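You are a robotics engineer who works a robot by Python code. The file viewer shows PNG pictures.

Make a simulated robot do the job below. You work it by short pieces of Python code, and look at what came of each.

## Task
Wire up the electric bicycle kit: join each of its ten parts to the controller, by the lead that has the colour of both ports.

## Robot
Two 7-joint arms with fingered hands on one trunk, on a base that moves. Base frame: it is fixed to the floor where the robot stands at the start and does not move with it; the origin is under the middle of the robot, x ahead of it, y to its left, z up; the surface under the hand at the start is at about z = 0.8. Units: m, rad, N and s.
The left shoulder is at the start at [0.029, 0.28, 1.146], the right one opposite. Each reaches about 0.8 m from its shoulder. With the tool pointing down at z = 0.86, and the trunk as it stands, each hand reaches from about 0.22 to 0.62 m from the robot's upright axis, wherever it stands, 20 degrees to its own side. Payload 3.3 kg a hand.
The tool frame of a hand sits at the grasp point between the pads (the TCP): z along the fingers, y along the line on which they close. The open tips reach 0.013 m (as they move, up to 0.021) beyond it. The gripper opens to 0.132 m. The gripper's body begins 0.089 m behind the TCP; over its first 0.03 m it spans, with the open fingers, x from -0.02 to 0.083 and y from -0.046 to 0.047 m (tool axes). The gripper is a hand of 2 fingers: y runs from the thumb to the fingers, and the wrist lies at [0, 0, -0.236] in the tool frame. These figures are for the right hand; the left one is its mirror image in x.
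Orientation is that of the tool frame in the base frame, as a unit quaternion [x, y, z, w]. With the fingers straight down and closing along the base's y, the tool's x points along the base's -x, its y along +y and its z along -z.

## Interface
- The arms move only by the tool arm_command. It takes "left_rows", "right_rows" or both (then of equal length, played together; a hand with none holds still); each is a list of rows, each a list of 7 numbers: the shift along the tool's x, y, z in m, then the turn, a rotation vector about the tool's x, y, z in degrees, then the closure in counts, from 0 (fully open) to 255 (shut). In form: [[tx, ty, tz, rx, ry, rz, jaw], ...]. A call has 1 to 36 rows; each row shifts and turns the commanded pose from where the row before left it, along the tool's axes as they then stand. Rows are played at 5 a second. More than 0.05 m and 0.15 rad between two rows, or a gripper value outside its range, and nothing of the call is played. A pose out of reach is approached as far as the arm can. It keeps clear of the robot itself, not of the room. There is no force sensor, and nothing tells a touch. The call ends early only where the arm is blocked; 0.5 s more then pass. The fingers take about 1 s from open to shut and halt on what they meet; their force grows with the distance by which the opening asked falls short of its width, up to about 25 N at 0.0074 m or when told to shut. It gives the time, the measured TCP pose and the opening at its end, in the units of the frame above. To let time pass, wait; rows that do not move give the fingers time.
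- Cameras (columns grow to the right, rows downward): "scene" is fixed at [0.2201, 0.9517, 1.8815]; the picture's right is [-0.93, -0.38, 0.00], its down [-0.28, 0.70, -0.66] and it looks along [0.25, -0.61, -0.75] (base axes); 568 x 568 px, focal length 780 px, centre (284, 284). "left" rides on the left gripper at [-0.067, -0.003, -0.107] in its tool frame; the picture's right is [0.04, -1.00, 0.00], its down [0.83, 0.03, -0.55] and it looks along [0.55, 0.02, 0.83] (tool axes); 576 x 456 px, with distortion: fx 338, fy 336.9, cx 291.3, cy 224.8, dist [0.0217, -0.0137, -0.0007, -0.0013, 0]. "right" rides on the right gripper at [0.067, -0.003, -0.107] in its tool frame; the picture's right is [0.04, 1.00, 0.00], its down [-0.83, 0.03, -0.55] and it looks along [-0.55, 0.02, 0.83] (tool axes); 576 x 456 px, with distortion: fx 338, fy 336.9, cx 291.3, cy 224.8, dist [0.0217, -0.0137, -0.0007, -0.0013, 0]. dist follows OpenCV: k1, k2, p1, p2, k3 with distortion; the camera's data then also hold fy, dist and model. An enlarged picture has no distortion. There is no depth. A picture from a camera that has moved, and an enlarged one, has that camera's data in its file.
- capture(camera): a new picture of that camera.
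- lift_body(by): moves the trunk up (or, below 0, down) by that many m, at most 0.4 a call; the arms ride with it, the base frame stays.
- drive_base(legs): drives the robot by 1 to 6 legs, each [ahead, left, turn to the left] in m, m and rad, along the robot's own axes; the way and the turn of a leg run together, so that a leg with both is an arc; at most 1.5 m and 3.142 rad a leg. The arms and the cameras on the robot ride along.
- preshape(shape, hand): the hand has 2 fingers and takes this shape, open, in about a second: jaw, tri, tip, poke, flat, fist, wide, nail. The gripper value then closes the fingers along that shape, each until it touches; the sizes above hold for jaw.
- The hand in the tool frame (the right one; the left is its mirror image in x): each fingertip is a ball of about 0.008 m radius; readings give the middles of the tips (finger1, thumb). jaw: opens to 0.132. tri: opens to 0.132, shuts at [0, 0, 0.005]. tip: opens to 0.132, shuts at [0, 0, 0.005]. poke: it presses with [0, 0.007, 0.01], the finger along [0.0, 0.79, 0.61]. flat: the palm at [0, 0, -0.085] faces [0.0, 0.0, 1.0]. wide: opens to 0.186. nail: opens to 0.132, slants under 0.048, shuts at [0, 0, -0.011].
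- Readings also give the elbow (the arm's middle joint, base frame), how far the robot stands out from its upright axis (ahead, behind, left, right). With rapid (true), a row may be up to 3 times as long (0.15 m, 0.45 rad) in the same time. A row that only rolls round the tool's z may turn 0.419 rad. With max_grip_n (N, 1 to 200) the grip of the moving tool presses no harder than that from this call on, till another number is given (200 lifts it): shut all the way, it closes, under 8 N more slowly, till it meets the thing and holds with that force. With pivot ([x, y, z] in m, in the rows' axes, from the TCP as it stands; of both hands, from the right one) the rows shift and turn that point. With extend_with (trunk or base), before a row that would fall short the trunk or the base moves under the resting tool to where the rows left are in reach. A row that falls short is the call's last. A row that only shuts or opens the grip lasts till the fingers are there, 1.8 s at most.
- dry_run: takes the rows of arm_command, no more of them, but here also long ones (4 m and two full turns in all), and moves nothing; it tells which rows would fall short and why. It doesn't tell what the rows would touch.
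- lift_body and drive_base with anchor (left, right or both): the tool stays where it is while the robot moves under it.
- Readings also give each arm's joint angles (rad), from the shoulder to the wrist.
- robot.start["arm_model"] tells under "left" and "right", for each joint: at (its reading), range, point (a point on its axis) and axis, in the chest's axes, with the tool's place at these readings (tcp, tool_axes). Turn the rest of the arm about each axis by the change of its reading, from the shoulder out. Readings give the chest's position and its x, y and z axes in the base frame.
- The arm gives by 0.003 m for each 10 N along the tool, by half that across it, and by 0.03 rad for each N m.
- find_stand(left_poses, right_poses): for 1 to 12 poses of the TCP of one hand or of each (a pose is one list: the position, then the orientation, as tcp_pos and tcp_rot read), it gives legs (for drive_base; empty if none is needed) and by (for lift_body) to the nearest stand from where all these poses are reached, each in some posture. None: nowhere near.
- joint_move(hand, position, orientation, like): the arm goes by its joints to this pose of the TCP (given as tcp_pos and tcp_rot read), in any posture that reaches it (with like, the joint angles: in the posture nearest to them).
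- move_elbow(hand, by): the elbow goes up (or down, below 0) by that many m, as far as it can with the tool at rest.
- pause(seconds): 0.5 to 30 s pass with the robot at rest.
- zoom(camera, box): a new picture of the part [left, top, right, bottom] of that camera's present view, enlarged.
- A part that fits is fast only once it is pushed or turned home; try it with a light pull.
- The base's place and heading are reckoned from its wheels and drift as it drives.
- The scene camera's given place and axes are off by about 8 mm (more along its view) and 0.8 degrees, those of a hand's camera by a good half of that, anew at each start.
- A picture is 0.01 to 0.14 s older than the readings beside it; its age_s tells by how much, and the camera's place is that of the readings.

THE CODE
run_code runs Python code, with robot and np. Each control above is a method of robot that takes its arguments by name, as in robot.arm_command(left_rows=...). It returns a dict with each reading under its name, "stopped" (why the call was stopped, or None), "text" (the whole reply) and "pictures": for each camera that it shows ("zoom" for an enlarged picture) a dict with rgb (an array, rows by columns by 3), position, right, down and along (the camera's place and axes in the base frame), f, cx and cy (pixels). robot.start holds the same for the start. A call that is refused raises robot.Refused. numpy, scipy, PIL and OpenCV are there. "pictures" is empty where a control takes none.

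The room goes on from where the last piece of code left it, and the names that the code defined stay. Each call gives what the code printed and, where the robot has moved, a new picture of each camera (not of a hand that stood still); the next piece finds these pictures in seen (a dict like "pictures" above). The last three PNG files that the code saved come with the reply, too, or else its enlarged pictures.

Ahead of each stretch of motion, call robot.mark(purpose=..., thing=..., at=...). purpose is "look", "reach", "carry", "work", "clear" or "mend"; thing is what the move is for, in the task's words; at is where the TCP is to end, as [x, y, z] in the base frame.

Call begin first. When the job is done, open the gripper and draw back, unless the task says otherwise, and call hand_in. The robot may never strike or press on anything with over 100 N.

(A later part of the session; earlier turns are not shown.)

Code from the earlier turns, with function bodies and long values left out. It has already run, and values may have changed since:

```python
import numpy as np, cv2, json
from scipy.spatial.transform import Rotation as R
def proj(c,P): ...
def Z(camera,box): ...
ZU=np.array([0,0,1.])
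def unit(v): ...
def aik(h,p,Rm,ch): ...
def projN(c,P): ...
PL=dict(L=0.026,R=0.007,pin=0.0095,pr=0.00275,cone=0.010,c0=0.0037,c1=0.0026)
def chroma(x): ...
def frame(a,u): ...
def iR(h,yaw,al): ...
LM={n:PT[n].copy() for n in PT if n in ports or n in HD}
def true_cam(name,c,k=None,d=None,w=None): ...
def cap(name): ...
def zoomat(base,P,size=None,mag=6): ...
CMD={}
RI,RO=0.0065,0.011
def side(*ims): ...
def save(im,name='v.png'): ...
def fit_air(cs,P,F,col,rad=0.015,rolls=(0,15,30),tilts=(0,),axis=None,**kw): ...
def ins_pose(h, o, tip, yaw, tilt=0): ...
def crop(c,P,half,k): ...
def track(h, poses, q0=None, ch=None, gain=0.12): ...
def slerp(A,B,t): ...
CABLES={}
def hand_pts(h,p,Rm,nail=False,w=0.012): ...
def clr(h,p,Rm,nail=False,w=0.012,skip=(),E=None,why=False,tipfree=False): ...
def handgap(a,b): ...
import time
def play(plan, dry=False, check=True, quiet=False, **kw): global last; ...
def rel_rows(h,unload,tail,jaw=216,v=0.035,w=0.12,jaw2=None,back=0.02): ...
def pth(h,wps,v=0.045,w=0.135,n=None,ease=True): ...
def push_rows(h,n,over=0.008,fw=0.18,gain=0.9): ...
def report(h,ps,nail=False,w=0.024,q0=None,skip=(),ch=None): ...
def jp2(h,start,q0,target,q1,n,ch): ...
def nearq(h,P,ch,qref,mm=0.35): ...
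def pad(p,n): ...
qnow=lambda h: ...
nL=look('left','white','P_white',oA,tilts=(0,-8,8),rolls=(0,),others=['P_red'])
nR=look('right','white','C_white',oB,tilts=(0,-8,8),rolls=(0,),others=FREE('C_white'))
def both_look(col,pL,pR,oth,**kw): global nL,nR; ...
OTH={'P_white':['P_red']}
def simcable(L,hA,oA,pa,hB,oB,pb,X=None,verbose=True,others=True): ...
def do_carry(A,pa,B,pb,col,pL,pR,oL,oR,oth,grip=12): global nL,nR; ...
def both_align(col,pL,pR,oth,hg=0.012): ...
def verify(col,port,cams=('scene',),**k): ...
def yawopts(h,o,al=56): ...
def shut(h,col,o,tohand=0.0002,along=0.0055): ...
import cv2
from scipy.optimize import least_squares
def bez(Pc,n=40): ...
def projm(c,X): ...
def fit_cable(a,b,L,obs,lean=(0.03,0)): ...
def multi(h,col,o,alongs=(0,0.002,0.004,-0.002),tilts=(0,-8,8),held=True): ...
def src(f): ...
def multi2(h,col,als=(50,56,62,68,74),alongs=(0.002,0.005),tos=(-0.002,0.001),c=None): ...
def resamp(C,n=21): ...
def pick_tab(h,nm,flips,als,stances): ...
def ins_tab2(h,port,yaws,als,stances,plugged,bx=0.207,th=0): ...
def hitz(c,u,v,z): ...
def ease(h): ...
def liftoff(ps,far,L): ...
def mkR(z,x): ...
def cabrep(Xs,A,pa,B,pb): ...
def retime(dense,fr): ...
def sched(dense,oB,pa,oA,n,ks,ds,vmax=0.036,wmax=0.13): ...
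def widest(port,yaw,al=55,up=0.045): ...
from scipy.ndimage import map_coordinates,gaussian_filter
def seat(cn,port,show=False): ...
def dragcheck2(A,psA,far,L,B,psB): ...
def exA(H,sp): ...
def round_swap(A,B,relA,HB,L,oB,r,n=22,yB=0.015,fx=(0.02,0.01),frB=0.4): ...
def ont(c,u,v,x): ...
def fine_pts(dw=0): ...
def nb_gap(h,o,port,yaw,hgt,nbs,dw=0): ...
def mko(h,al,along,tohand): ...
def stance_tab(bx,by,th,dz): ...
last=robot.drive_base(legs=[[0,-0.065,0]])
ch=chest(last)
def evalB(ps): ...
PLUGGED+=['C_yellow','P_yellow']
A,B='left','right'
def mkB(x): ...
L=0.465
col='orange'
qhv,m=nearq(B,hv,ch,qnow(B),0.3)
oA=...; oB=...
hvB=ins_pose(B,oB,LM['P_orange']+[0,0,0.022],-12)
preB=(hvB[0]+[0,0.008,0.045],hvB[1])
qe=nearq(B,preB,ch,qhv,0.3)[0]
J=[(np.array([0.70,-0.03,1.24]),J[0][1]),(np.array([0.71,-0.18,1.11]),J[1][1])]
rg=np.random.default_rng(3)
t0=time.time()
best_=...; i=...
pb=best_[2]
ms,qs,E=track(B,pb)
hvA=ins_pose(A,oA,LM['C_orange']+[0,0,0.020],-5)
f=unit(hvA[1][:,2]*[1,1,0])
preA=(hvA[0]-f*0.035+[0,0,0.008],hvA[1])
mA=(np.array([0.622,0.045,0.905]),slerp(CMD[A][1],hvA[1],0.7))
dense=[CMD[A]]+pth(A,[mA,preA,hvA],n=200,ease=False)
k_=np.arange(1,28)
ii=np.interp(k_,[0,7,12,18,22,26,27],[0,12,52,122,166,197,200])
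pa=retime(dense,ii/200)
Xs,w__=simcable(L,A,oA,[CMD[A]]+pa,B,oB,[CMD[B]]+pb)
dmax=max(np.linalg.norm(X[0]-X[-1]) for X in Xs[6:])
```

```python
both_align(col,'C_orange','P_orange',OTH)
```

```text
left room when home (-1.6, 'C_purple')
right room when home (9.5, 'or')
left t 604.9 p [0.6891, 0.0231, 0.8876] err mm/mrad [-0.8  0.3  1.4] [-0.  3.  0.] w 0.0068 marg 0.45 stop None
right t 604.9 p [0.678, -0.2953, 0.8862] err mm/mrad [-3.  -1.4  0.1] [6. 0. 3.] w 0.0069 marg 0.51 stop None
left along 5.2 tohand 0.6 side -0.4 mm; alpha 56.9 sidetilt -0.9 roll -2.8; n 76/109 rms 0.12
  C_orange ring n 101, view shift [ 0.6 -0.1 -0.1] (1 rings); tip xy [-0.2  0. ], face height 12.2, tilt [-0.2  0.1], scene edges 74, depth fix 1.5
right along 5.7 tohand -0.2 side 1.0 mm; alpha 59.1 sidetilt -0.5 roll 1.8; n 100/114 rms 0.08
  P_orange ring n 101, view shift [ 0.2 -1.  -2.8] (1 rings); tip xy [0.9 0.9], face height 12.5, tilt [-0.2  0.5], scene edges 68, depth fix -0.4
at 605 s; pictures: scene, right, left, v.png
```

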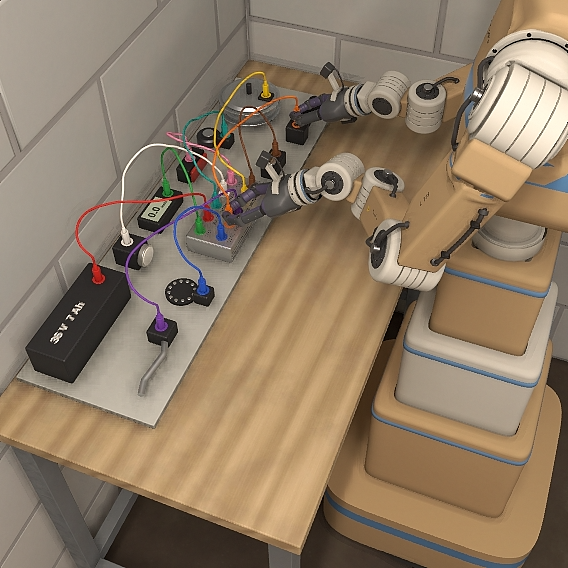

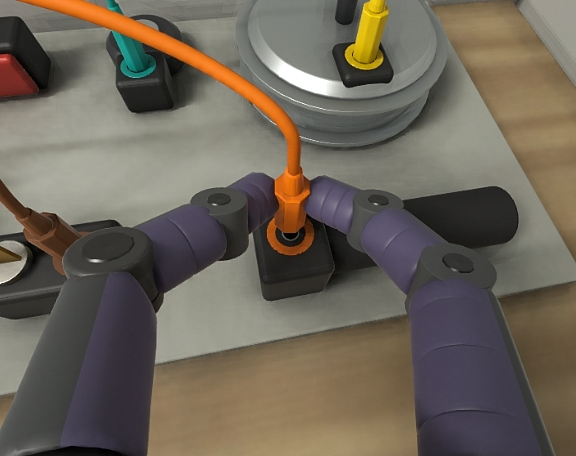

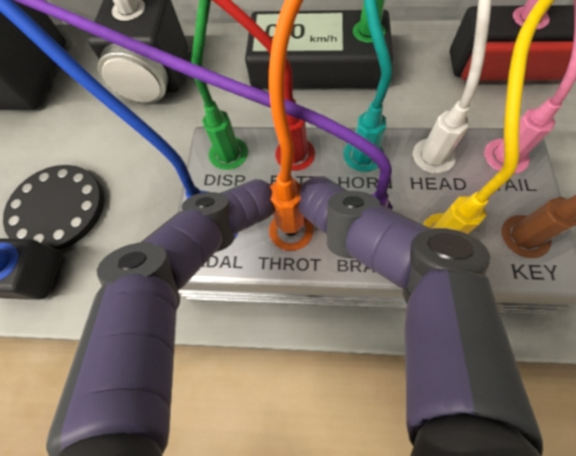

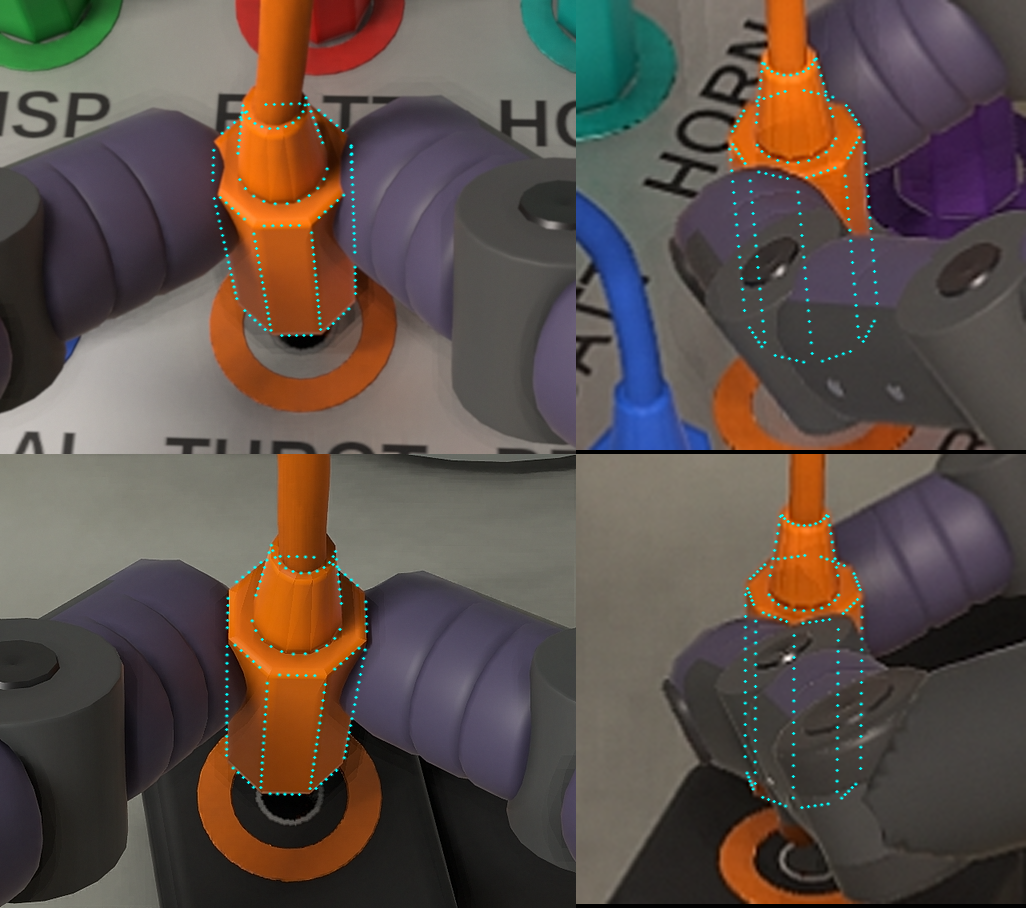

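```python
nR['tip'][:2]*=0.8
rl,rr=push_rows('left',nL,0.0085,0.03),push_rows('right',nR,0.0085,0.06)
play({'left':(rl[:4],None),'right':(rr[:4],None)},check=False,max_grip_n=14)
play({'left':(rl[4:],None),'right':(rr[4:],None)},check=False,max_grip_n=25)
both_look(col,'C_orange','P_orange',OTH)
```

```text
left t 606.2 p [0.6892, 0.0212, 0.8804] err mm/mrad [-0.9 -1.6  3.4] [-1. -1.  2.] w 0.0068 marg 0.44 stop None
right t 606.2 p [0.6798, -0.2944, 0.8779] err mm/mrad [-0.6  0.1  1.3] [ 6. -2.  3.] w 0.0069 marg 0.51 stop None
left t 607.4 p [0.6891, 0.022, 0.8735] err mm/mrad [-1.3 -0.8  8. ] [ -4. -10.  -0.] w 0.0078 marg 0.43 stop None
right t 607.4 p [0.6807, -0.2952, 0.8714] err mm/mrad [-0.4 -0.5  6.3] [  3. -11.   2.] w 0.0075 marg 0.50 stop None
left along 3.7 tohand 0.8 side 0.1 mm; alpha 57.2 sidetilt -0.6 roll -3.0; n 87/118 rms 0.12
  C_orange ring n 57, view shift [ 1.3  0.7 -4.5] (1 rings); tip xy [1.1 0.2], face height -1.4, tilt [1.3 0.3], scene edges 76, depth fix -1.6
right along 4.3 tohand 0.5 side 1.6 mm; alpha 60.1 sidetilt 0.1 roll 3.0; n 97/116 rms 0.08
  P_orange ring n 29, view shift [0. 0. 0.] (0 rings); tip xy [ 0.1 -1.1], face height -1.0, tilt [-0.8  0. ], scene edges 76, depth fix 0.8
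at 607 s; pictures: scene, right, left, v.png
```

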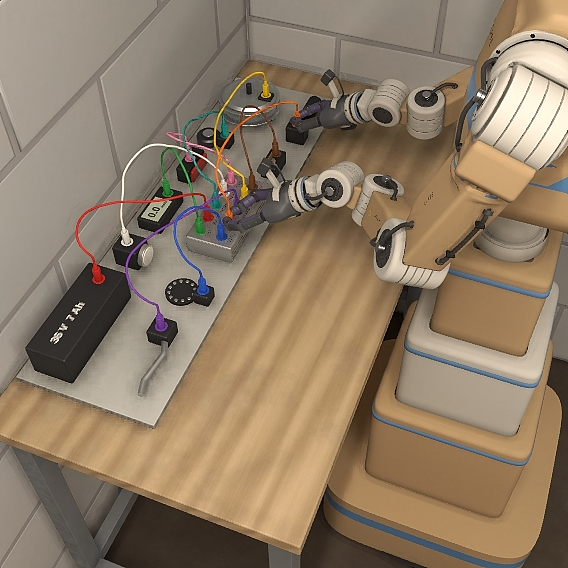

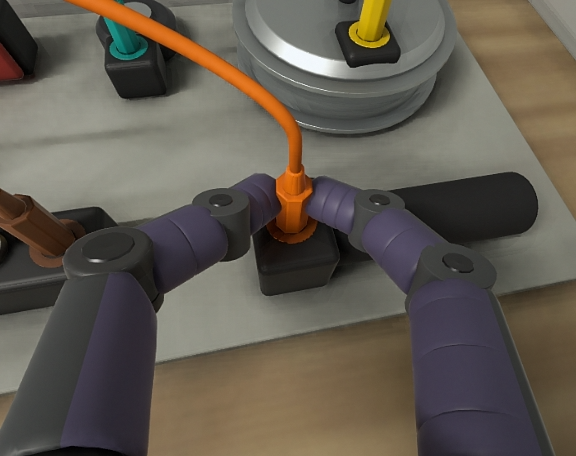

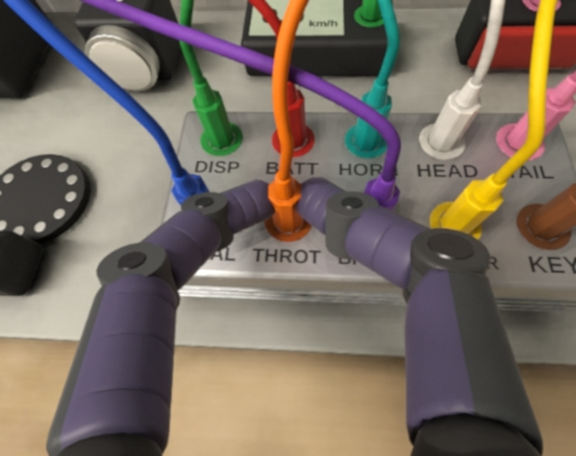

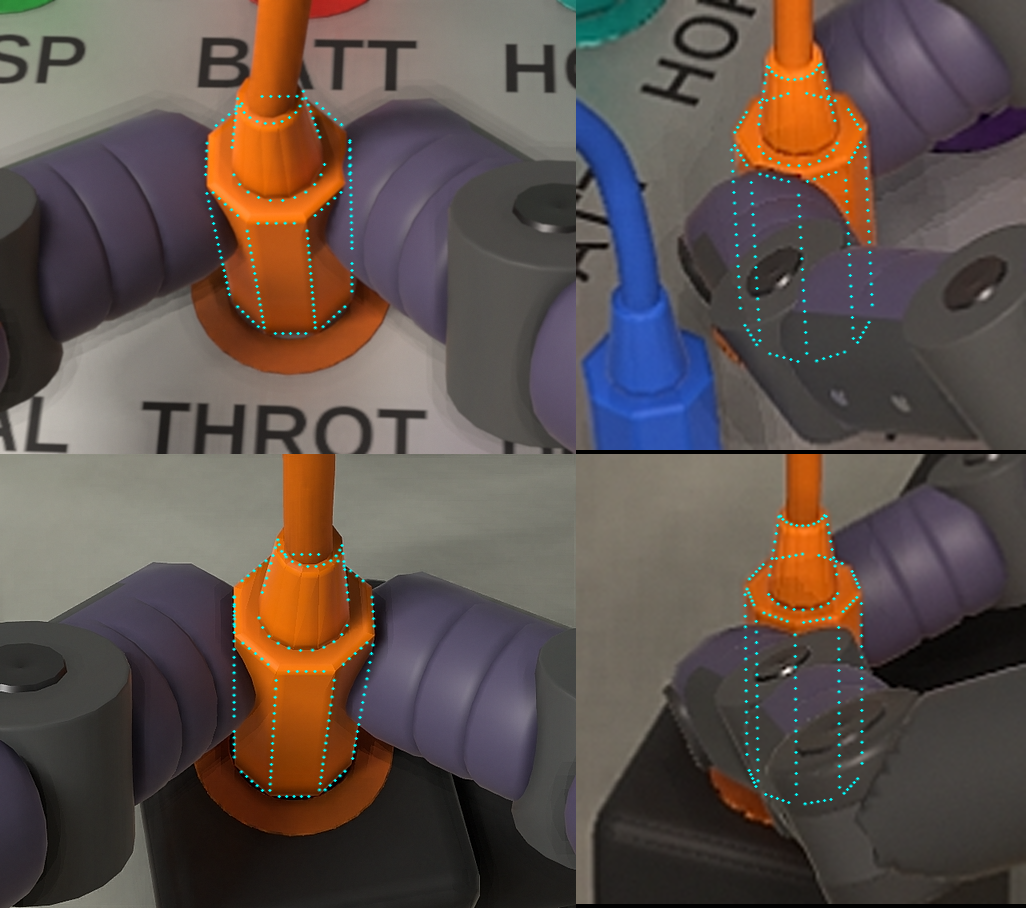

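```python
PLUGGED+=['C_orange','P_orange'];bs=cap('scene')
CABLES['orange']=fit_cable('C_orange','P_orange',0.465,[(bs,[(226,198),(221,185),(215,170),(215,150),(224,133),(240,117),(262,103),(285,99),(296,103)])])
fin={'left':(np.array([0.565,0.09,0.985]),iR('left',15,56)),'right':(np.array([0.585,-0.16,0.975]),iR('right',5,60))}
pl={}
for h,un,bk,jw in(('left',0.006,0.035,222),('right',0.005,0.028,217)):
    ps,js=rel_rows(h,un,[fin[h]],v=0.025,w=0.1,jaw=jw,back=bk)
    p0=CMD[h][0];js=[j if np.linalg.norm(x[0]-p0)<0.07 else int(np.interp(np.linalg.norm(x[0]-p0),[0.07,0.15],[jw,0])) for j,x in zip(js,ps)];js[-1]=0;pl[h]=(ps,js)
    ws=[0.132*(1-j/255) for j in js];ms,qs,E=track(h,ps)
    print(h,js,ms.round(2),qs[:,5].round(2),E[:,1].round(3));print([clr(h,*x,w=max(w,0.012),why=True,skip=('C_orange','P_orange')) for x,w in zip(ps,ws)][2:])
print([round(float(aik('right',*x,ch)[1][:,1].min()),3) for x in pl['right'][0]])
X,r=hand_pts('left',*fin['left'],w=0.132);Y,q=hand_pts('right',*fin['right'],w=0.132);print((np.linalg.norm(X[:,None]-Y[None],axis=2)-r[:,None]-q[None]).min())
play(pl,dry=True)
```

```text
C_orange res 0.8 len err -0 top [ 0.741 -0.126  0.973] x 0.684 0.747
left [255, 222, 222, 222, 222, 222, 176, 111, 48, 0, 0, 0] [0.38 0.38 0.36 0.39 0.42 0.34 0.3  0.3  0.34 0.37 0.25 0.21] [-0.63 -0.63 -0.6  -0.64 -0.71 -0.71 -0.71 -0.73 -0.77 -0.82 -0.88 -0.9 ] [0.165 0.165 0.159 0.167 0.176 0.181 0.193 0.212 0.238 0.272 0.321 0.342]
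[(0.0, 'C_purple'), (3.1, 'C_purple'), (19.1, 'C_purple'), (40.7, 'C_purple'), (59.6, 'cab_purple'), (80.3, 'cab_purple'), (102.9, 'cab_purple'), (113.1, 'cab_blue'), (120.5, 'cab_blue'), (123.4, 'cab_blue')]
right [255, 217, 217, 217, 217, 217, 183, 122, 62, 4, 0, 0, 0] [0.49 0.49 0.48 0.51 0.5  0.42 0.38 0.38 0.38 0.38 0.38 0.37 0.37] [-0.54 -0.54 -0.53 -0.56 -0.58 -0.59 -0.58 -0.56 -0.55 -0.55 -0.56 -0.58
 -0.59] [-0.37  -0.37  -0.366 -0.374 -0.374 -0.373 -0.366 -0.355 -0.347 -0.341
 -0.335 -0.33  -0.328]
[(7.5, 'or'), (10.1, 'or'), (20.9, 'cab_orange'), (35.6, 'cab_orange'), (52.3, 'cab_orange'), (67.5, 'cab_orange'), (79.6, 'cab_orange'), (87.6, 'cab_orange'), (93.1, 'cab_orange'), (98.2, 'cab_orange'), (99.9, 'cab_orange')]
[-0.443, -0.443, -0.443, -0.442, -0.436, -0.43, -0.431, -0.43, -0.428, -0.423, -0.415, -0.406, -0.402]
0.06535579502100648
13 rows; ok
at 607 s; pictures: scene
```

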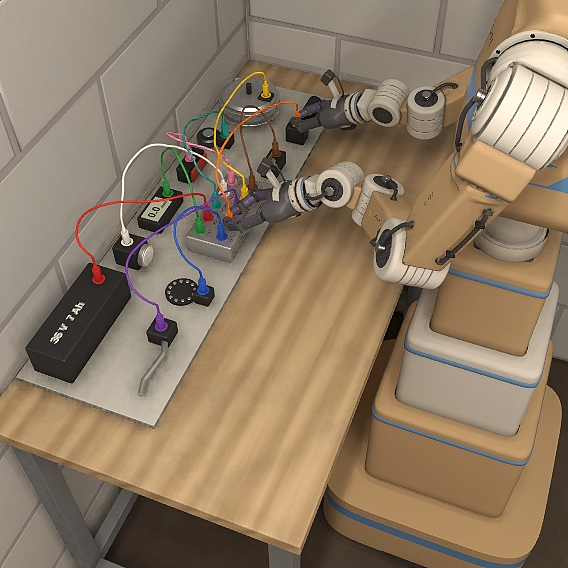

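```python
fin['left']=(np.array([0.57,0.10,0.97]),iR('left',22,56))
h='left';ps,js=rel_rows(h,0.006,[fin[h]],v=0.025,w=0.1,jaw=222,back=0.035);p0=CMD[h][0]
js=[j if np.linalg.norm(x[0]-p0)<0.07 else int(np.interp(np.linalg.norm(x[0]-p0),[0.07,0.15],[222,0])) for j,x in zip(js,ps)];js[-1]=0;pl[h]=(ps,js)
print(track(h,ps)[0].round(2),[clr(h,*x,w=max(0.132*(1-j/255),0.012),why=True,skip=('C_orange','P_orange')) for x,j in zip(ps,js)][2:])
robot.mark(purpose='clear',thing='orange lead',at=[float(x) for x in fin['right'][0]])
play(pl);print(last['left_width'],last['right_width'])
```

```text
[0.38 0.38 0.36 0.39 0.42 0.34 0.34 0.38 0.5  0.37 0.29 0.26] [(0.0, 'C_purple'), (2.9, 'C_purple'), (18.8, 'C_purple'), (40.7, 'C_purple'), (59.9, 'cab_blue'), (79.3, 'cab_blue'), (99.2, 'cab_blue'), (98.1, 'cab_blue'), (101.5, 'cab_blue'), (103.0, 'cab_blue')]
left t 611.6 p [0.5694, 0.1022, 0.9694] err mm/mrad [-0.6  2.2 -0.6] [-3. -2.  2.] w 0.1323 marg 0.24 stop None
right t 611.6 p [0.5845, -0.1608, 0.9748] err mm/mrad [-0.5 -0.8 -0.2] [-2.  2. -3.] w 0.1315 marg 0.27 stop None
0.1323 0.1315
at 612 s; pictures: scene, right, left
```

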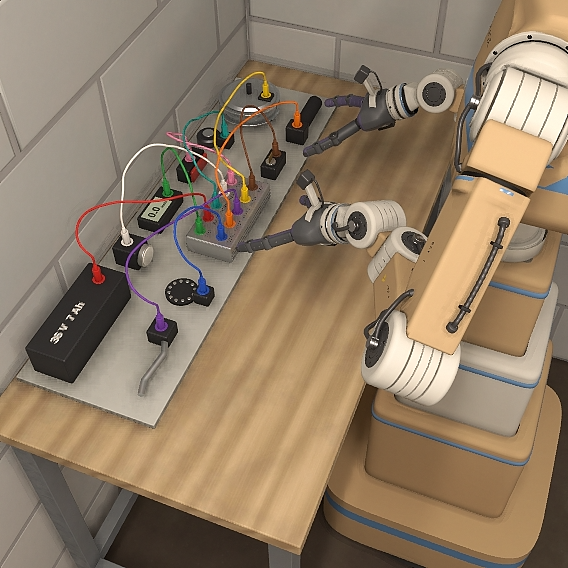

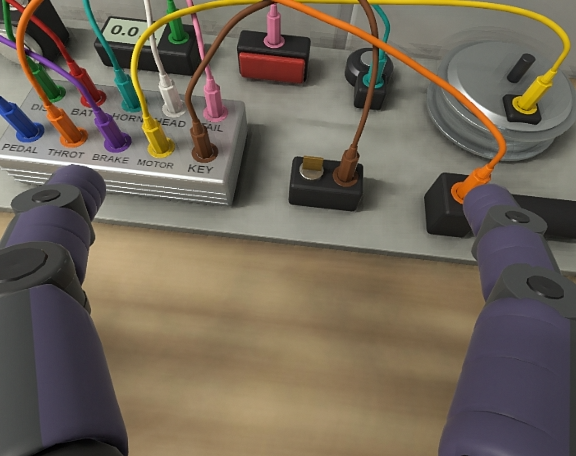

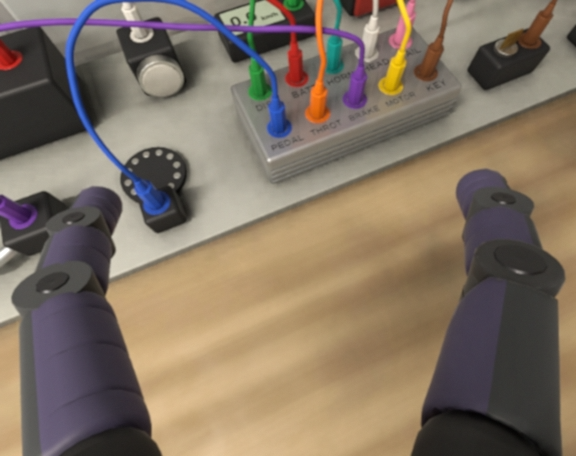

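```python
cols=['green','red','teal','white','pink','blue','orange','purple','yellow','brown']
bs=cap('scene');rows=[]
for pre in('C_','P_'):
    ims=[]
    for cl in cols:
        p_=pre+cl
        try: verify(cl,p_,('scene',))
        except Exception as e: print(p_,'err',e)
        c=zoomat(bs,LM[p_]+[0,0,0.012]);u,v=map(int,proj(c,LM[p_]+[0,0,0.012]));im=np.pad(c['rgb'],((100,100),(100,100),(0,0)))[v+100-80:v+100+80,u+100-60:u+100+60];ims.append(cv2.resize(im,None,fx=2.4,fy=2.4,interpolation=cv2.INTER_CUBIC))
    rows+=[np.hstack(ims[:5]),np.hstack(ims[5:])]
save(np.vstack(rows))
```

```text
C_green scene face [ 0.2  0.1 -0.2] tilt [-0.3  0.1] 116 136
C_red scene face [ 0.4 -0.1 -0.1] tilt [-2.  -2.1] 82 95
C_teal scene face [-0.2 -0.  -0.3] tilt [-0.4  0.1] 112 127
C_white scene face [ 0.3  0.  -0.2] tilt [ 0.9 -0.1] 93 109
C_pink scene face [ 0.1 -0.1  0.8] tilt [-1.2 -0.6] 129 132
C_blue scene face [ 0.1 -0.3 -0.2] tilt [-0.4 -1.9] 123 135
C_orange scene face [-0.2 -0.  -0.2] tilt [-0.3  0.3] 146 159
C_purple scene face [ 0.   0.1 -0.3] tilt [-0.6  0.3] 114 137
C_yellow scene face [-0.3  0.3 -0.2] tilt [-0.6  1.3] 144 157
C_brown scene face [ 0.1  0.1 -0.2] tilt [-0.5  1.1] 123 140
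P_green scene face [-0.   0.9  0.8] tilt [-3.9  2.1] 130 151
P_red scene face [-0.4  0.4  0.1] tilt [-0.6  0.6] 137 157
P_teal scene face [0.8 0.4 0.2] tilt [-1.2  0.3] 135 146
P_white scene face [-0.   0.2  0.6] tilt [-1.4 -1. ] 139 150
P_pink scene face [ 0.2 -0.2  0.4] tilt [-2.1 -2.3] 93 99
P_blue scene face [ 0.2  0.3 -0.2] tilt [-0.4  0.5] 137 151
P_orange scene face [ 0.1 -0.5  0.2] tilt [ 0.3 -1.6] 159 166
P_purple scene face [-0.5  0.4 -0.1] tilt [-0.5  1.2] 135 149
P_yellow scene face [0.3 0.  0.2] tilt [-0.9  0.1] 128 152
P_brown scene face [ 0.2 -0.1  0.4] tilt [-2.4 -1.2] 108 123
at 612 s; pictures: v.png
```

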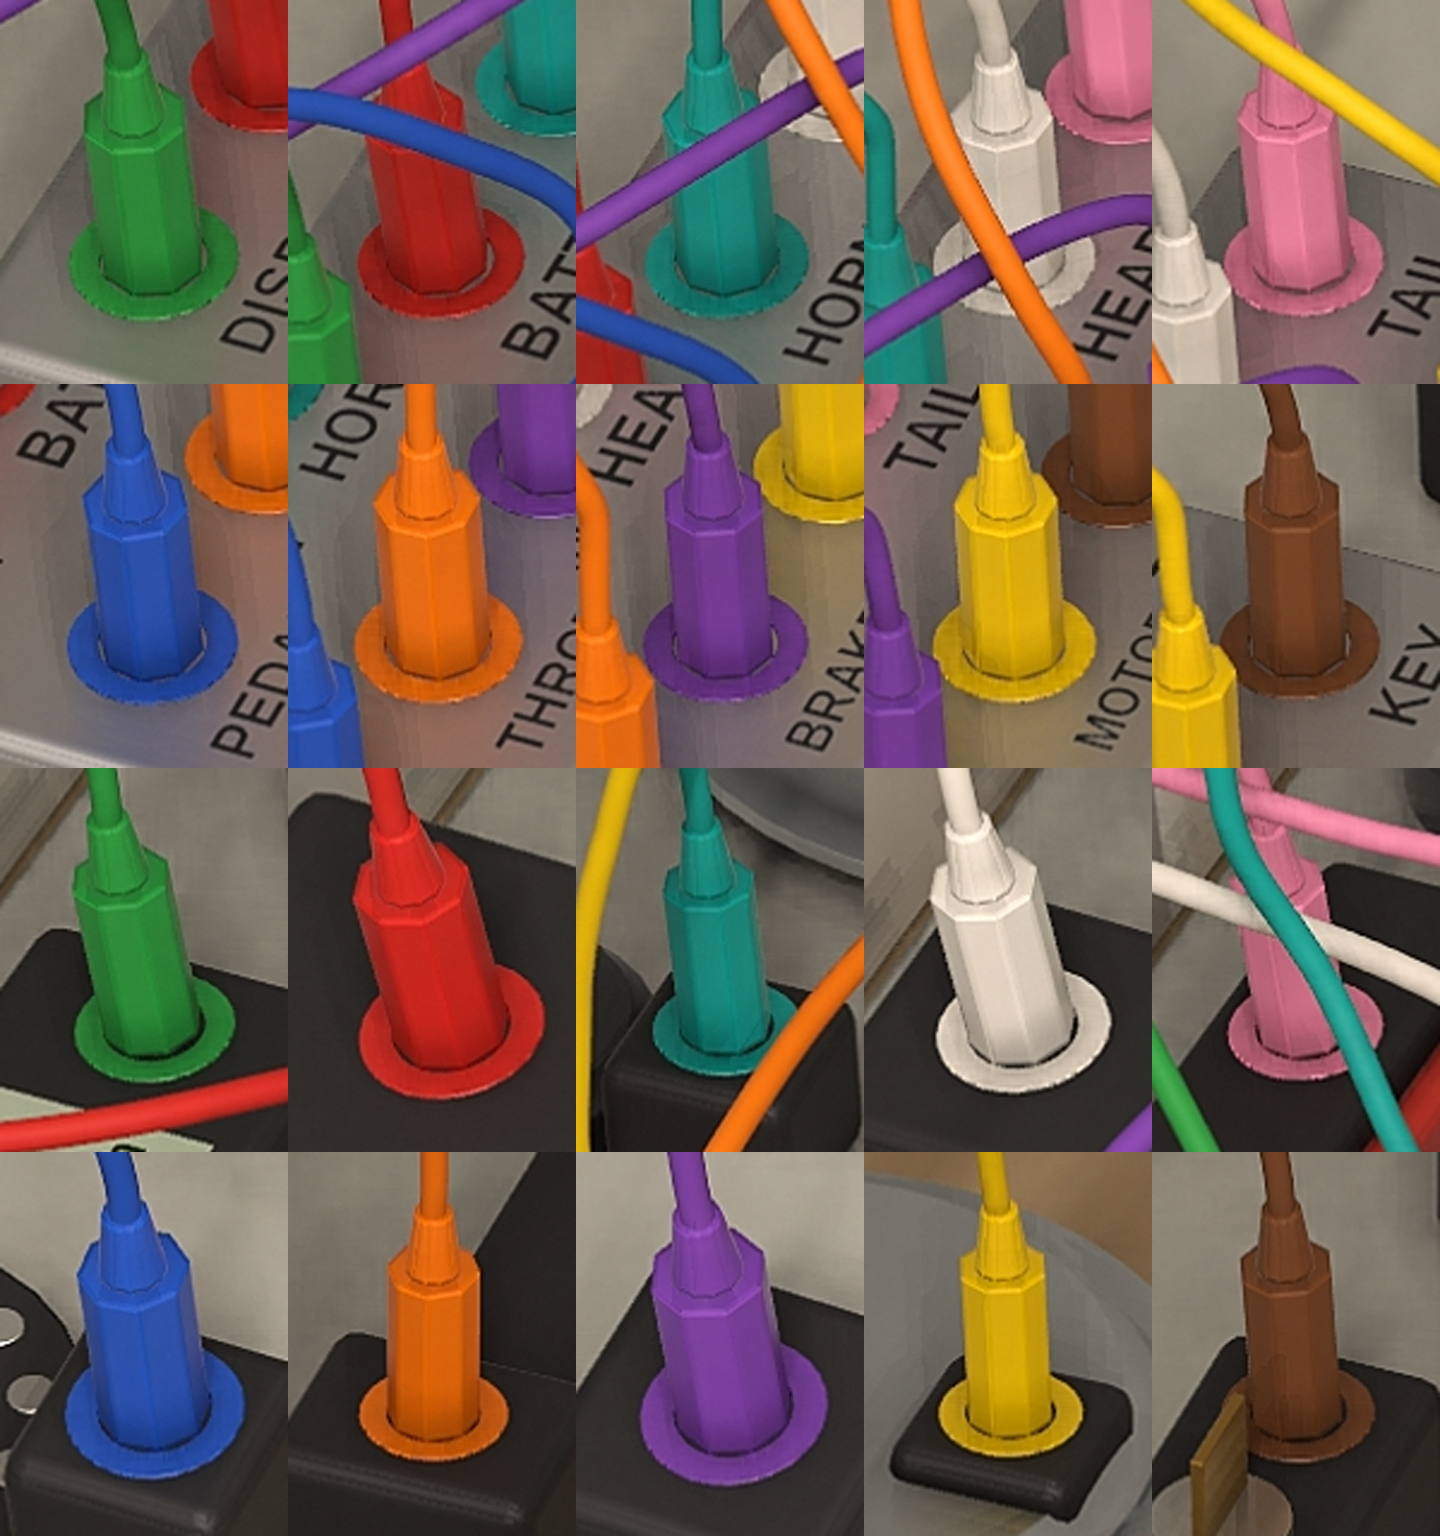

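```python
def seat2(cn,port,base=None):
    col=port[2:];P=LM[port]+[0,0,PL['L']/2];c=zoomat(base or cap(cn),P-[0,0,0.002])
    if c is None: return None
    try: o=fit_air([c],P,frame(-ZU,c['p']-P),col,rad=0.005,rolls=(0,15,30),sp=(.002,.002,.003))
    except Exception: return None
    face=o['P']+o['F'][:,0]*PL['L']/2;C=hitz(c,*proj(c,face),LM[port][2]);img=gaussian_filter(c['rgb'].astype(float),(1,1,0));toc=np.arctan2(*(c['p']-C)[1::-1])
    for win in(0.002,0.0008):
        pts=[]
        for th in toc+np.radians(np.linspace(-110,110,70)):
            rs=RO+np.linspace(-win,win,41);U=projN(c,C+np.outer(rs,[np.cos(th),np.sin(th),0]));v=np.stack([map_coordinates(img[:,:,i],[U[:,1],U[:,0]],order=1) for i in range(3)],1);v=chroma(v)
            g=np.linalg.norm(np.gradient(v,axis=0),axis=1);j=g[3:-3].argmax()+3;w=g[j-3:j+4]**2+1e-12;r=rs[j-3:j+4]@w/w.sum();pts.append(C[:2]+r*np.array([np.cos(th),np.sin(th)]))
        pts=np.array(pts);s_=least_squares(lambda x:np.r_[(np.linalg.norm(pts-x[:2],axis=1)-x[2])*1e3,(x[2]-RO)*3e3],np.r_[C[:2],RO],loss='cauchy',f_scale=0.1,x_scale=1e-3);C=np.r_[s_.x[:2],C[2]]
    d=unit(face-c['p']);sd=unit(np.cross(d,ZU));e=np.cross(sd,d)
    return dict(e=e,sd=sd,he=(face-C)@e,hs=(face-C)@sd,n=o['n'],nr=int((np.abs(s_.fun)<0.2).sum()),im=crop(c,P-[0,0,0.006],130 if cn!='scene' else 60,1 if cn!='scene' else 260/120)['rgb'])
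bases={cn:cap(cn) for cn in('scene','right','left')};RES={}
for p_ in['C_pink','C_white','C_brown','C_yellow','C_teal','P_pink','P_brown','P_orange','P_yellow','P_teal','P_white','P_green']:
    rs_=[(cn,seat2(cn,p_,bases[cn])) for cn in bases];rs_=[(cn,r) for cn,r in rs_ if r and r['n']>55 and r['nr']>25];RES[p_]=rs_
    txt=' | '.join('%s h %.2f s %.2f (%d,%d)'%(cn,r['he']/r['e'][2]*1e3,r['hs']*1e3,r['n'],r['nr']) for cn,r in rs_)
    Am=np.vstack([[r['e'],r['sd']] for _,r in rs_]+[[[0.3,0,0],[0,0.3,0]]]) if rs_ else None
    if rs_: x=np.linalg.lstsq(Am,np.r_[np.concatenate([[r['he'],r['hs']] for _,r in rs_]),0,0],rcond=None)[0];print(p_,(x*1e3).round(2),txt)
ims=[zoomat(bases['right'],LM[k]+[0,0,0.008])['rgb'] for k in('C_pink','P_pink','P_brown')];save(side(*ims))
```

```text
C_pink [ 0.11 -0.25  0.66] scene h 0.86 s 0.08 (129,50) | right h 0.89 s 0.37 (132,70) | left h 0.73 s 0.13 (92,56)
C_white [-0.14 -0.22 -0.09] scene h -0.62 s 0.34 (98,47) | right h -0.28 s 0.18 (127,55) | left h 0.52 s 0.31 (91,51)
C_brown [ 0.23  0.02 -0.37] scene h -0.27 s -0.58 (123,53) | right h -0.19 s -0.03 (107,70) | left h -0.21 s 0.13 (97,57)
C_yellow [-0.1  -0.04 -0.17] scene h -0.62 s 0.21 (143,49) | right h -0.06 s 0.06 (113,70) | left h 0.02 s 0.18 (110,58)
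C_teal [ 0.   -0.45 -0.39] scene h -0.48 s 0.45 (116,55) | right h -0.33 s 0.59 (91,50) | left h -0.02 s 0.38 (77,45)
P_pink [-0.06 -0.22  0.64] scene h 0.98 s 0.12 (92,55) | right h 0.39 s 0.15 (107,70)
P_brown [0.   0.08 0.65] scene h 0.72 s 0.07 (110,48) | right h 0.09 s -0.02 (64,27) | left h 0.75 s -0.38 (106,53)
P_orange [-0.41  0.29  0.86] scene h 0.72 s 0.27 (157,60) | right h 0.05 s 0.00 (91,49)
P_yellow [ 0.02 -0.16  0.34] scene h 0.90 s -0.01 (129,51) | right h -0.01 s 0.07 (115,71)
P_teal [ 0.45 -0.21  0.03] scene h 0.53 s -0.41 (136,33) | right h 0.21 s 0.11 (67,63)
P_white [ 0.07 -0.15  0.36] scene h 0.50 s 0.03 (137,59) | left h 0.41 s 0.17 (78,67)
P_green [ 0.39 -0.08 -0.01] scene h 0.22 s -0.31 (130,64) | right h 0.24 s 0.27 (70,30)
at 612 s; pictures: v.png
```

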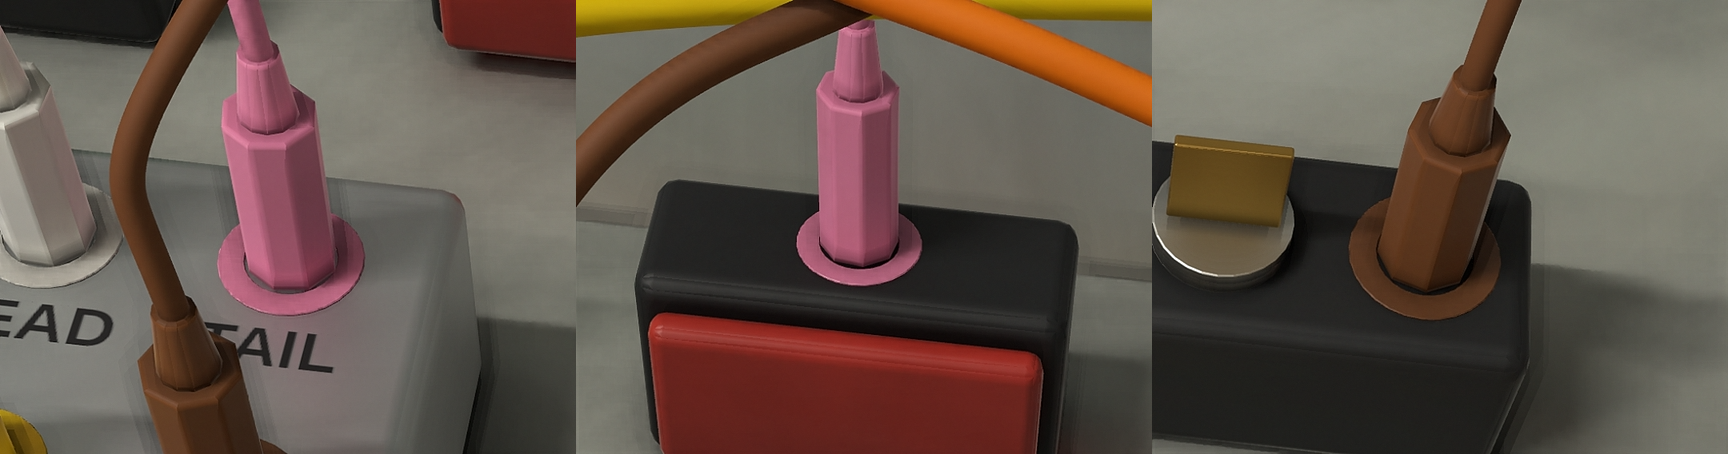

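```python
cS=true_cam('scene',Z('scene',[155,55,315,215]));cRr=true_cam('right',Z('right',[0,0,300,237]));cL=true_cam('left',Z('left',[300,0,576,218]))
def grid(c,sc=1.6):
    im=cv2.resize(c['rgb'],None,fx=sc,fy=sc,interpolation=cv2.INTER_CUBIC).copy();return im
save(grid(cS,1.8),'s.png') if 'name' in save.__code__.co_varnames or save.__code__.co_argcount>1 else None
from PIL import Image
Image.fromarray(grid(cS,1.8)).save('s.png');Image.fromarray(grid(cRr,1.8)).save('r.png');Image.fromarray(grid(cL,1.8)).save('l.png')
```

```text
at 612 s; pictures: s.png, r.png, l.png
```

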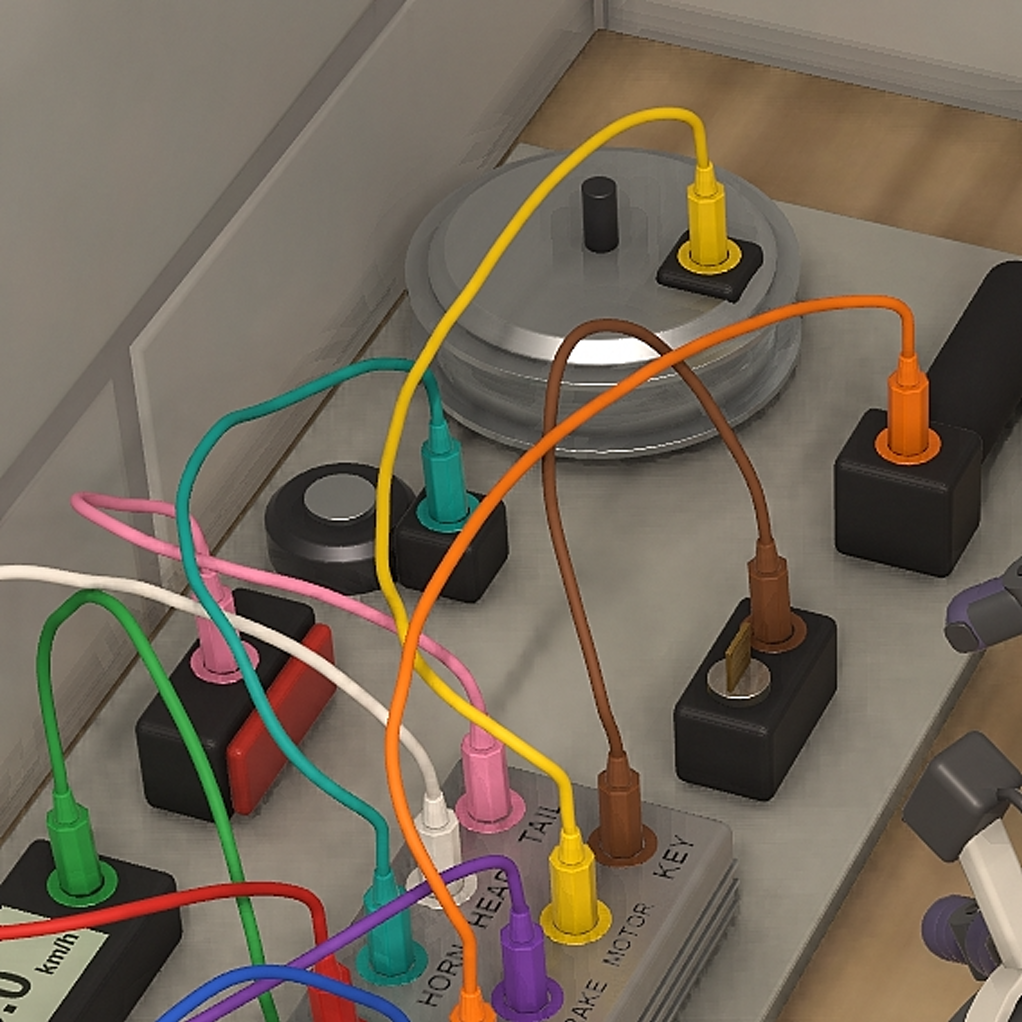

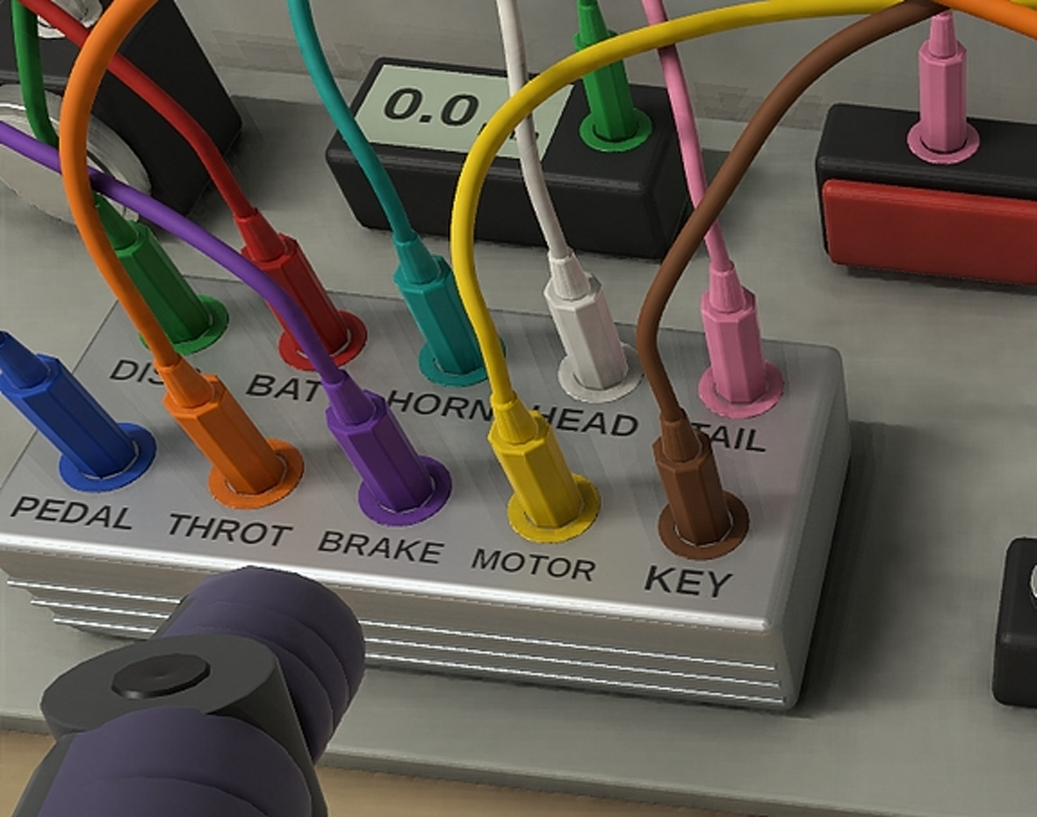

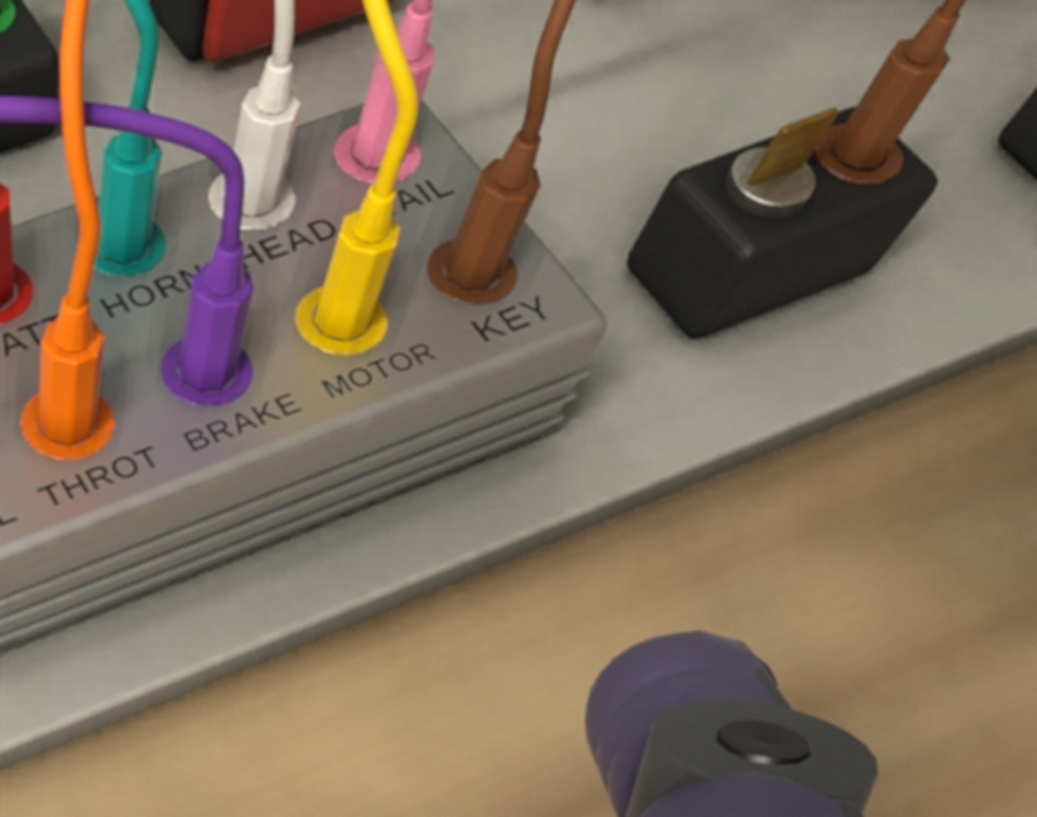

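```python
from scipy.interpolate import BSpline
def fit_fine(C0,obs,nc=14,L=None):
    kn=np.r_[0,0,0,np.linspace(0,1,nc-2),1,1,1];t=np.linspace(0,1,120);Bm=BSpline.design_matrix(t,kn,3).toarray();C0=resamp(C0,120);P0=np.linalg.lstsq(Bm,C0,rcond=None)[0]
    def mk(x): P=P0.copy();P[1:-1]=x.reshape(-1,3);return P
    def f(x):
        P=mk(x);C=Bm@P;dl=np.linalg.norm(np.diff(C,axis=0),axis=1);r=[(np.diff(P,2,axis=0)*40).ravel(),(P[1]-P[0])[:2]*400,(P[-2]-P[-1])[:2]*400,(dl-dl.mean())*500]
        for c,pts in obs:
            U=projN(c,C);pts=np.array(pts,float);a,b=U[:-1],U[1:];d=b-a;s_=np.clip(((pts[:,None]-a)*d).sum(2)/(d*d).sum(1),0,1);D=np.linalg.norm(pts[:,None]-a-s_[...,None]*d,axis=2);j=D.argmin(1)
            dep=np.linalg.norm(C[j]-c['p'],axis=1);r.append(D.min(1)*dep/c['f']*1e3)
        return np.concatenate(r)
    s_=least_squares(f,P0[1:-1].ravel(),loss='soft_l1',x_scale=0.01,max_nfev=120);C=Bm@mk(s_.x);n_=sum(len(p) for _,p in obs);print('res mm',np.abs(s_.fun[-n_:]).max().round(1),'len',np.linalg.norm(np.diff(C,axis=0),axis=1).sum().round(3));return C
k=1/1.8;S=lambda pts:(cS,np.array(pts)*k);Rr=lambda pts:(cRr,np.array(pts)*k);Ll=lambda pts:(cL,np.array(pts)*k);bR=bases['right']
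FC={}
FC['brown']=fit_fine(CABLES['brown'],[S([(613,740),(597,680),(575,605),(553,525),(548,450),(553,380),(575,338),(610,325),(650,338),(700,388),(740,460),(762,520)]),Rr([(665,400),(648,350),(660,290),(700,220),(745,150),(790,85),(850,40),(920,13)]),Ll([(535,110),(545,55),(562,5)]),(bR,[(358,135),(368,100),(375,60),(372,25),(366,5)])])
FC['yellow']=fit_fine(CABLES['yellow'],[S([(568,810),(560,775),(520,743),(470,712),(425,675),(398,620),(383,560),(385,480),(400,410),(430,350),(475,282),(525,212),(580,155),(630,122),(675,114),(698,130)]),Rr([(497,375),(478,315),(462,250),(468,185),(500,125),(560,72),(650,38),(750,13),(850,5)]),Ll([(388,175),(403,130),(403,90),(388,40),(377,5)]),(bR,[(400,3),(470,8),(520,15),(555,30),(568,48),(562,62)])])
FC['orange']=fit_fine(CABLES['orange'],[S([(470,965),(465,930),(435,885),(405,820),(393,755),(402,680),(420,610),(458,548),(510,480),(570,425),(640,378),(720,338),(800,308),(870,300),(900,310),(908,340)]),Rr([(155,345),(120,285),(85,220),(72,150),(85,80),(120,20)]),Ll([(80,280),(87,230),(75,150),(70,70),(72,10)]),(bR,[(290,5),(330,18),(380,43),(430,72),(470,103),(497,135),(499,155)])])
FC['pink']=fit_fine(fit_cable('C_pink','P_pink',0.31,[S([(478,705),(462,672),(420,638),(350,605),(280,580),(210,565),(140,542),(85,508),(100,498),(170,510),(198,535)])]),[S([(478,705),(462,672),(420,638),(350,605),(280,580),(210,565),(140,542),(85,508),(100,498),(170,510),(198,535)]),Rr([(715,240),(698,180),(682,110),(665,50),(653,5)])])
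FC['white']=fit_fine(CABLES['white'],[S([(430,775),(415,742),(380,710),(320,665),(250,628),(180,602),(100,582),(20,573)]),Rr([(553,235),(533,185),(520,110),(512,50),(505,5)]),(bases['scene'],[(143,148),(130,165),(124,190),(124,225)])])
for k_,C in FC.items(): print(k_,C[:70:6].round(3).tolist())
ims=[]
for c in(cS,cRr):
    im=c['rgb'].copy()
    for C in FC.values():
        for u,v in projN(c,C[::2]): cv2.circle(im,(int(u),int(v)),1,(0,255,255),-1)
    ims.append(im)
save(side(*ims))
```

```text
res mm 0.8 len 0.254
res mm 1.8 len 0.433
res mm 1.4 len 0.413
C_pink res 3.3 len err 0 top [ 0.862 -0.064  0.958] x 0.739 0.881
res mm 0.3 len 0.238
res mm 2.7 len 0.332
brown [[0.695, -0.086, 0.888], [0.697, -0.083, 0.899], [0.7, -0.084, 0.91], [0.705, -0.089, 0.92], [0.711, -0.097, 0.929], [0.718, -0.104, 0.937], [0.725, -0.112, 0.945], [0.73, -0.121, 0.95], [0.735, -0.132, 0.953], [0.74, -0.145, 0.956], [0.744, -0.157, 0.96], [0.745, -0.17, 0.963]]
yellow [[0.695, -0.05, 0.888], [0.702, -0.049, 0.911], [0.717, -0.047, 0.922], [0.736, -0.053, 0.927], [0.753, -0.066, 0.928], [0.767, -0.085, 0.928], [0.779, -0.105, 0.926], [0.788, -0.125, 0.926], [0.793, -0.145, 0.934], [0.793, -0.165, 0.946], [0.79, -0.186, 0.955], [0.789, -0.204, 0.953]]
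orange [[0.695, 0.022, 0.888], [0.698, 0.022, 0.91], [0.706, 0.021, 0.927], [0.716, 0.015, 0.94], [0.725, 0.001, 0.95], [0.731, -0.018, 0.956], [0.736, -0.039, 0.959], [0.739, -0.059, 0.958], [0.741, -0.08, 0.956], [0.741, -0.101, 0.955], [0.739, -0.122, 0.955], [0.735, -0.143, 0.955]]
pink [[0.74, -0.086, 0.888], [0.742, -0.085, 0.9], [0.747, -0.083, 0.911], [0.754, -0.079, 0.919], [0.762, -0.075, 0.927], [0.772, -0.071, 0.933], [0.782, -0.067, 0.938], [0.793, -0.065, 0.942], [0.805, -0.064, 0.946], [0.816, -0.066, 0.949], [0.827, -0.07, 0.952], [0.838, -0.074, 0.952]]
white [[0.739, -0.05, 0.888], [0.741, -0.048, 0.905], [0.75, -0.046, 0.917], [0.762, -0.044, 0.928], [0.774, -0.04, 0.939], [0.787, -0.035, 0.949], [0.8, -0.028, 0.958], [0.812, -0.02, 0.966], [0.825, -0.011, 0.973], [0.836, -0.001, 0.98], [0.846, 0.012, 0.985], [0.854, 0.026, 0.987]]
at 612 s; pictures: v.png
```

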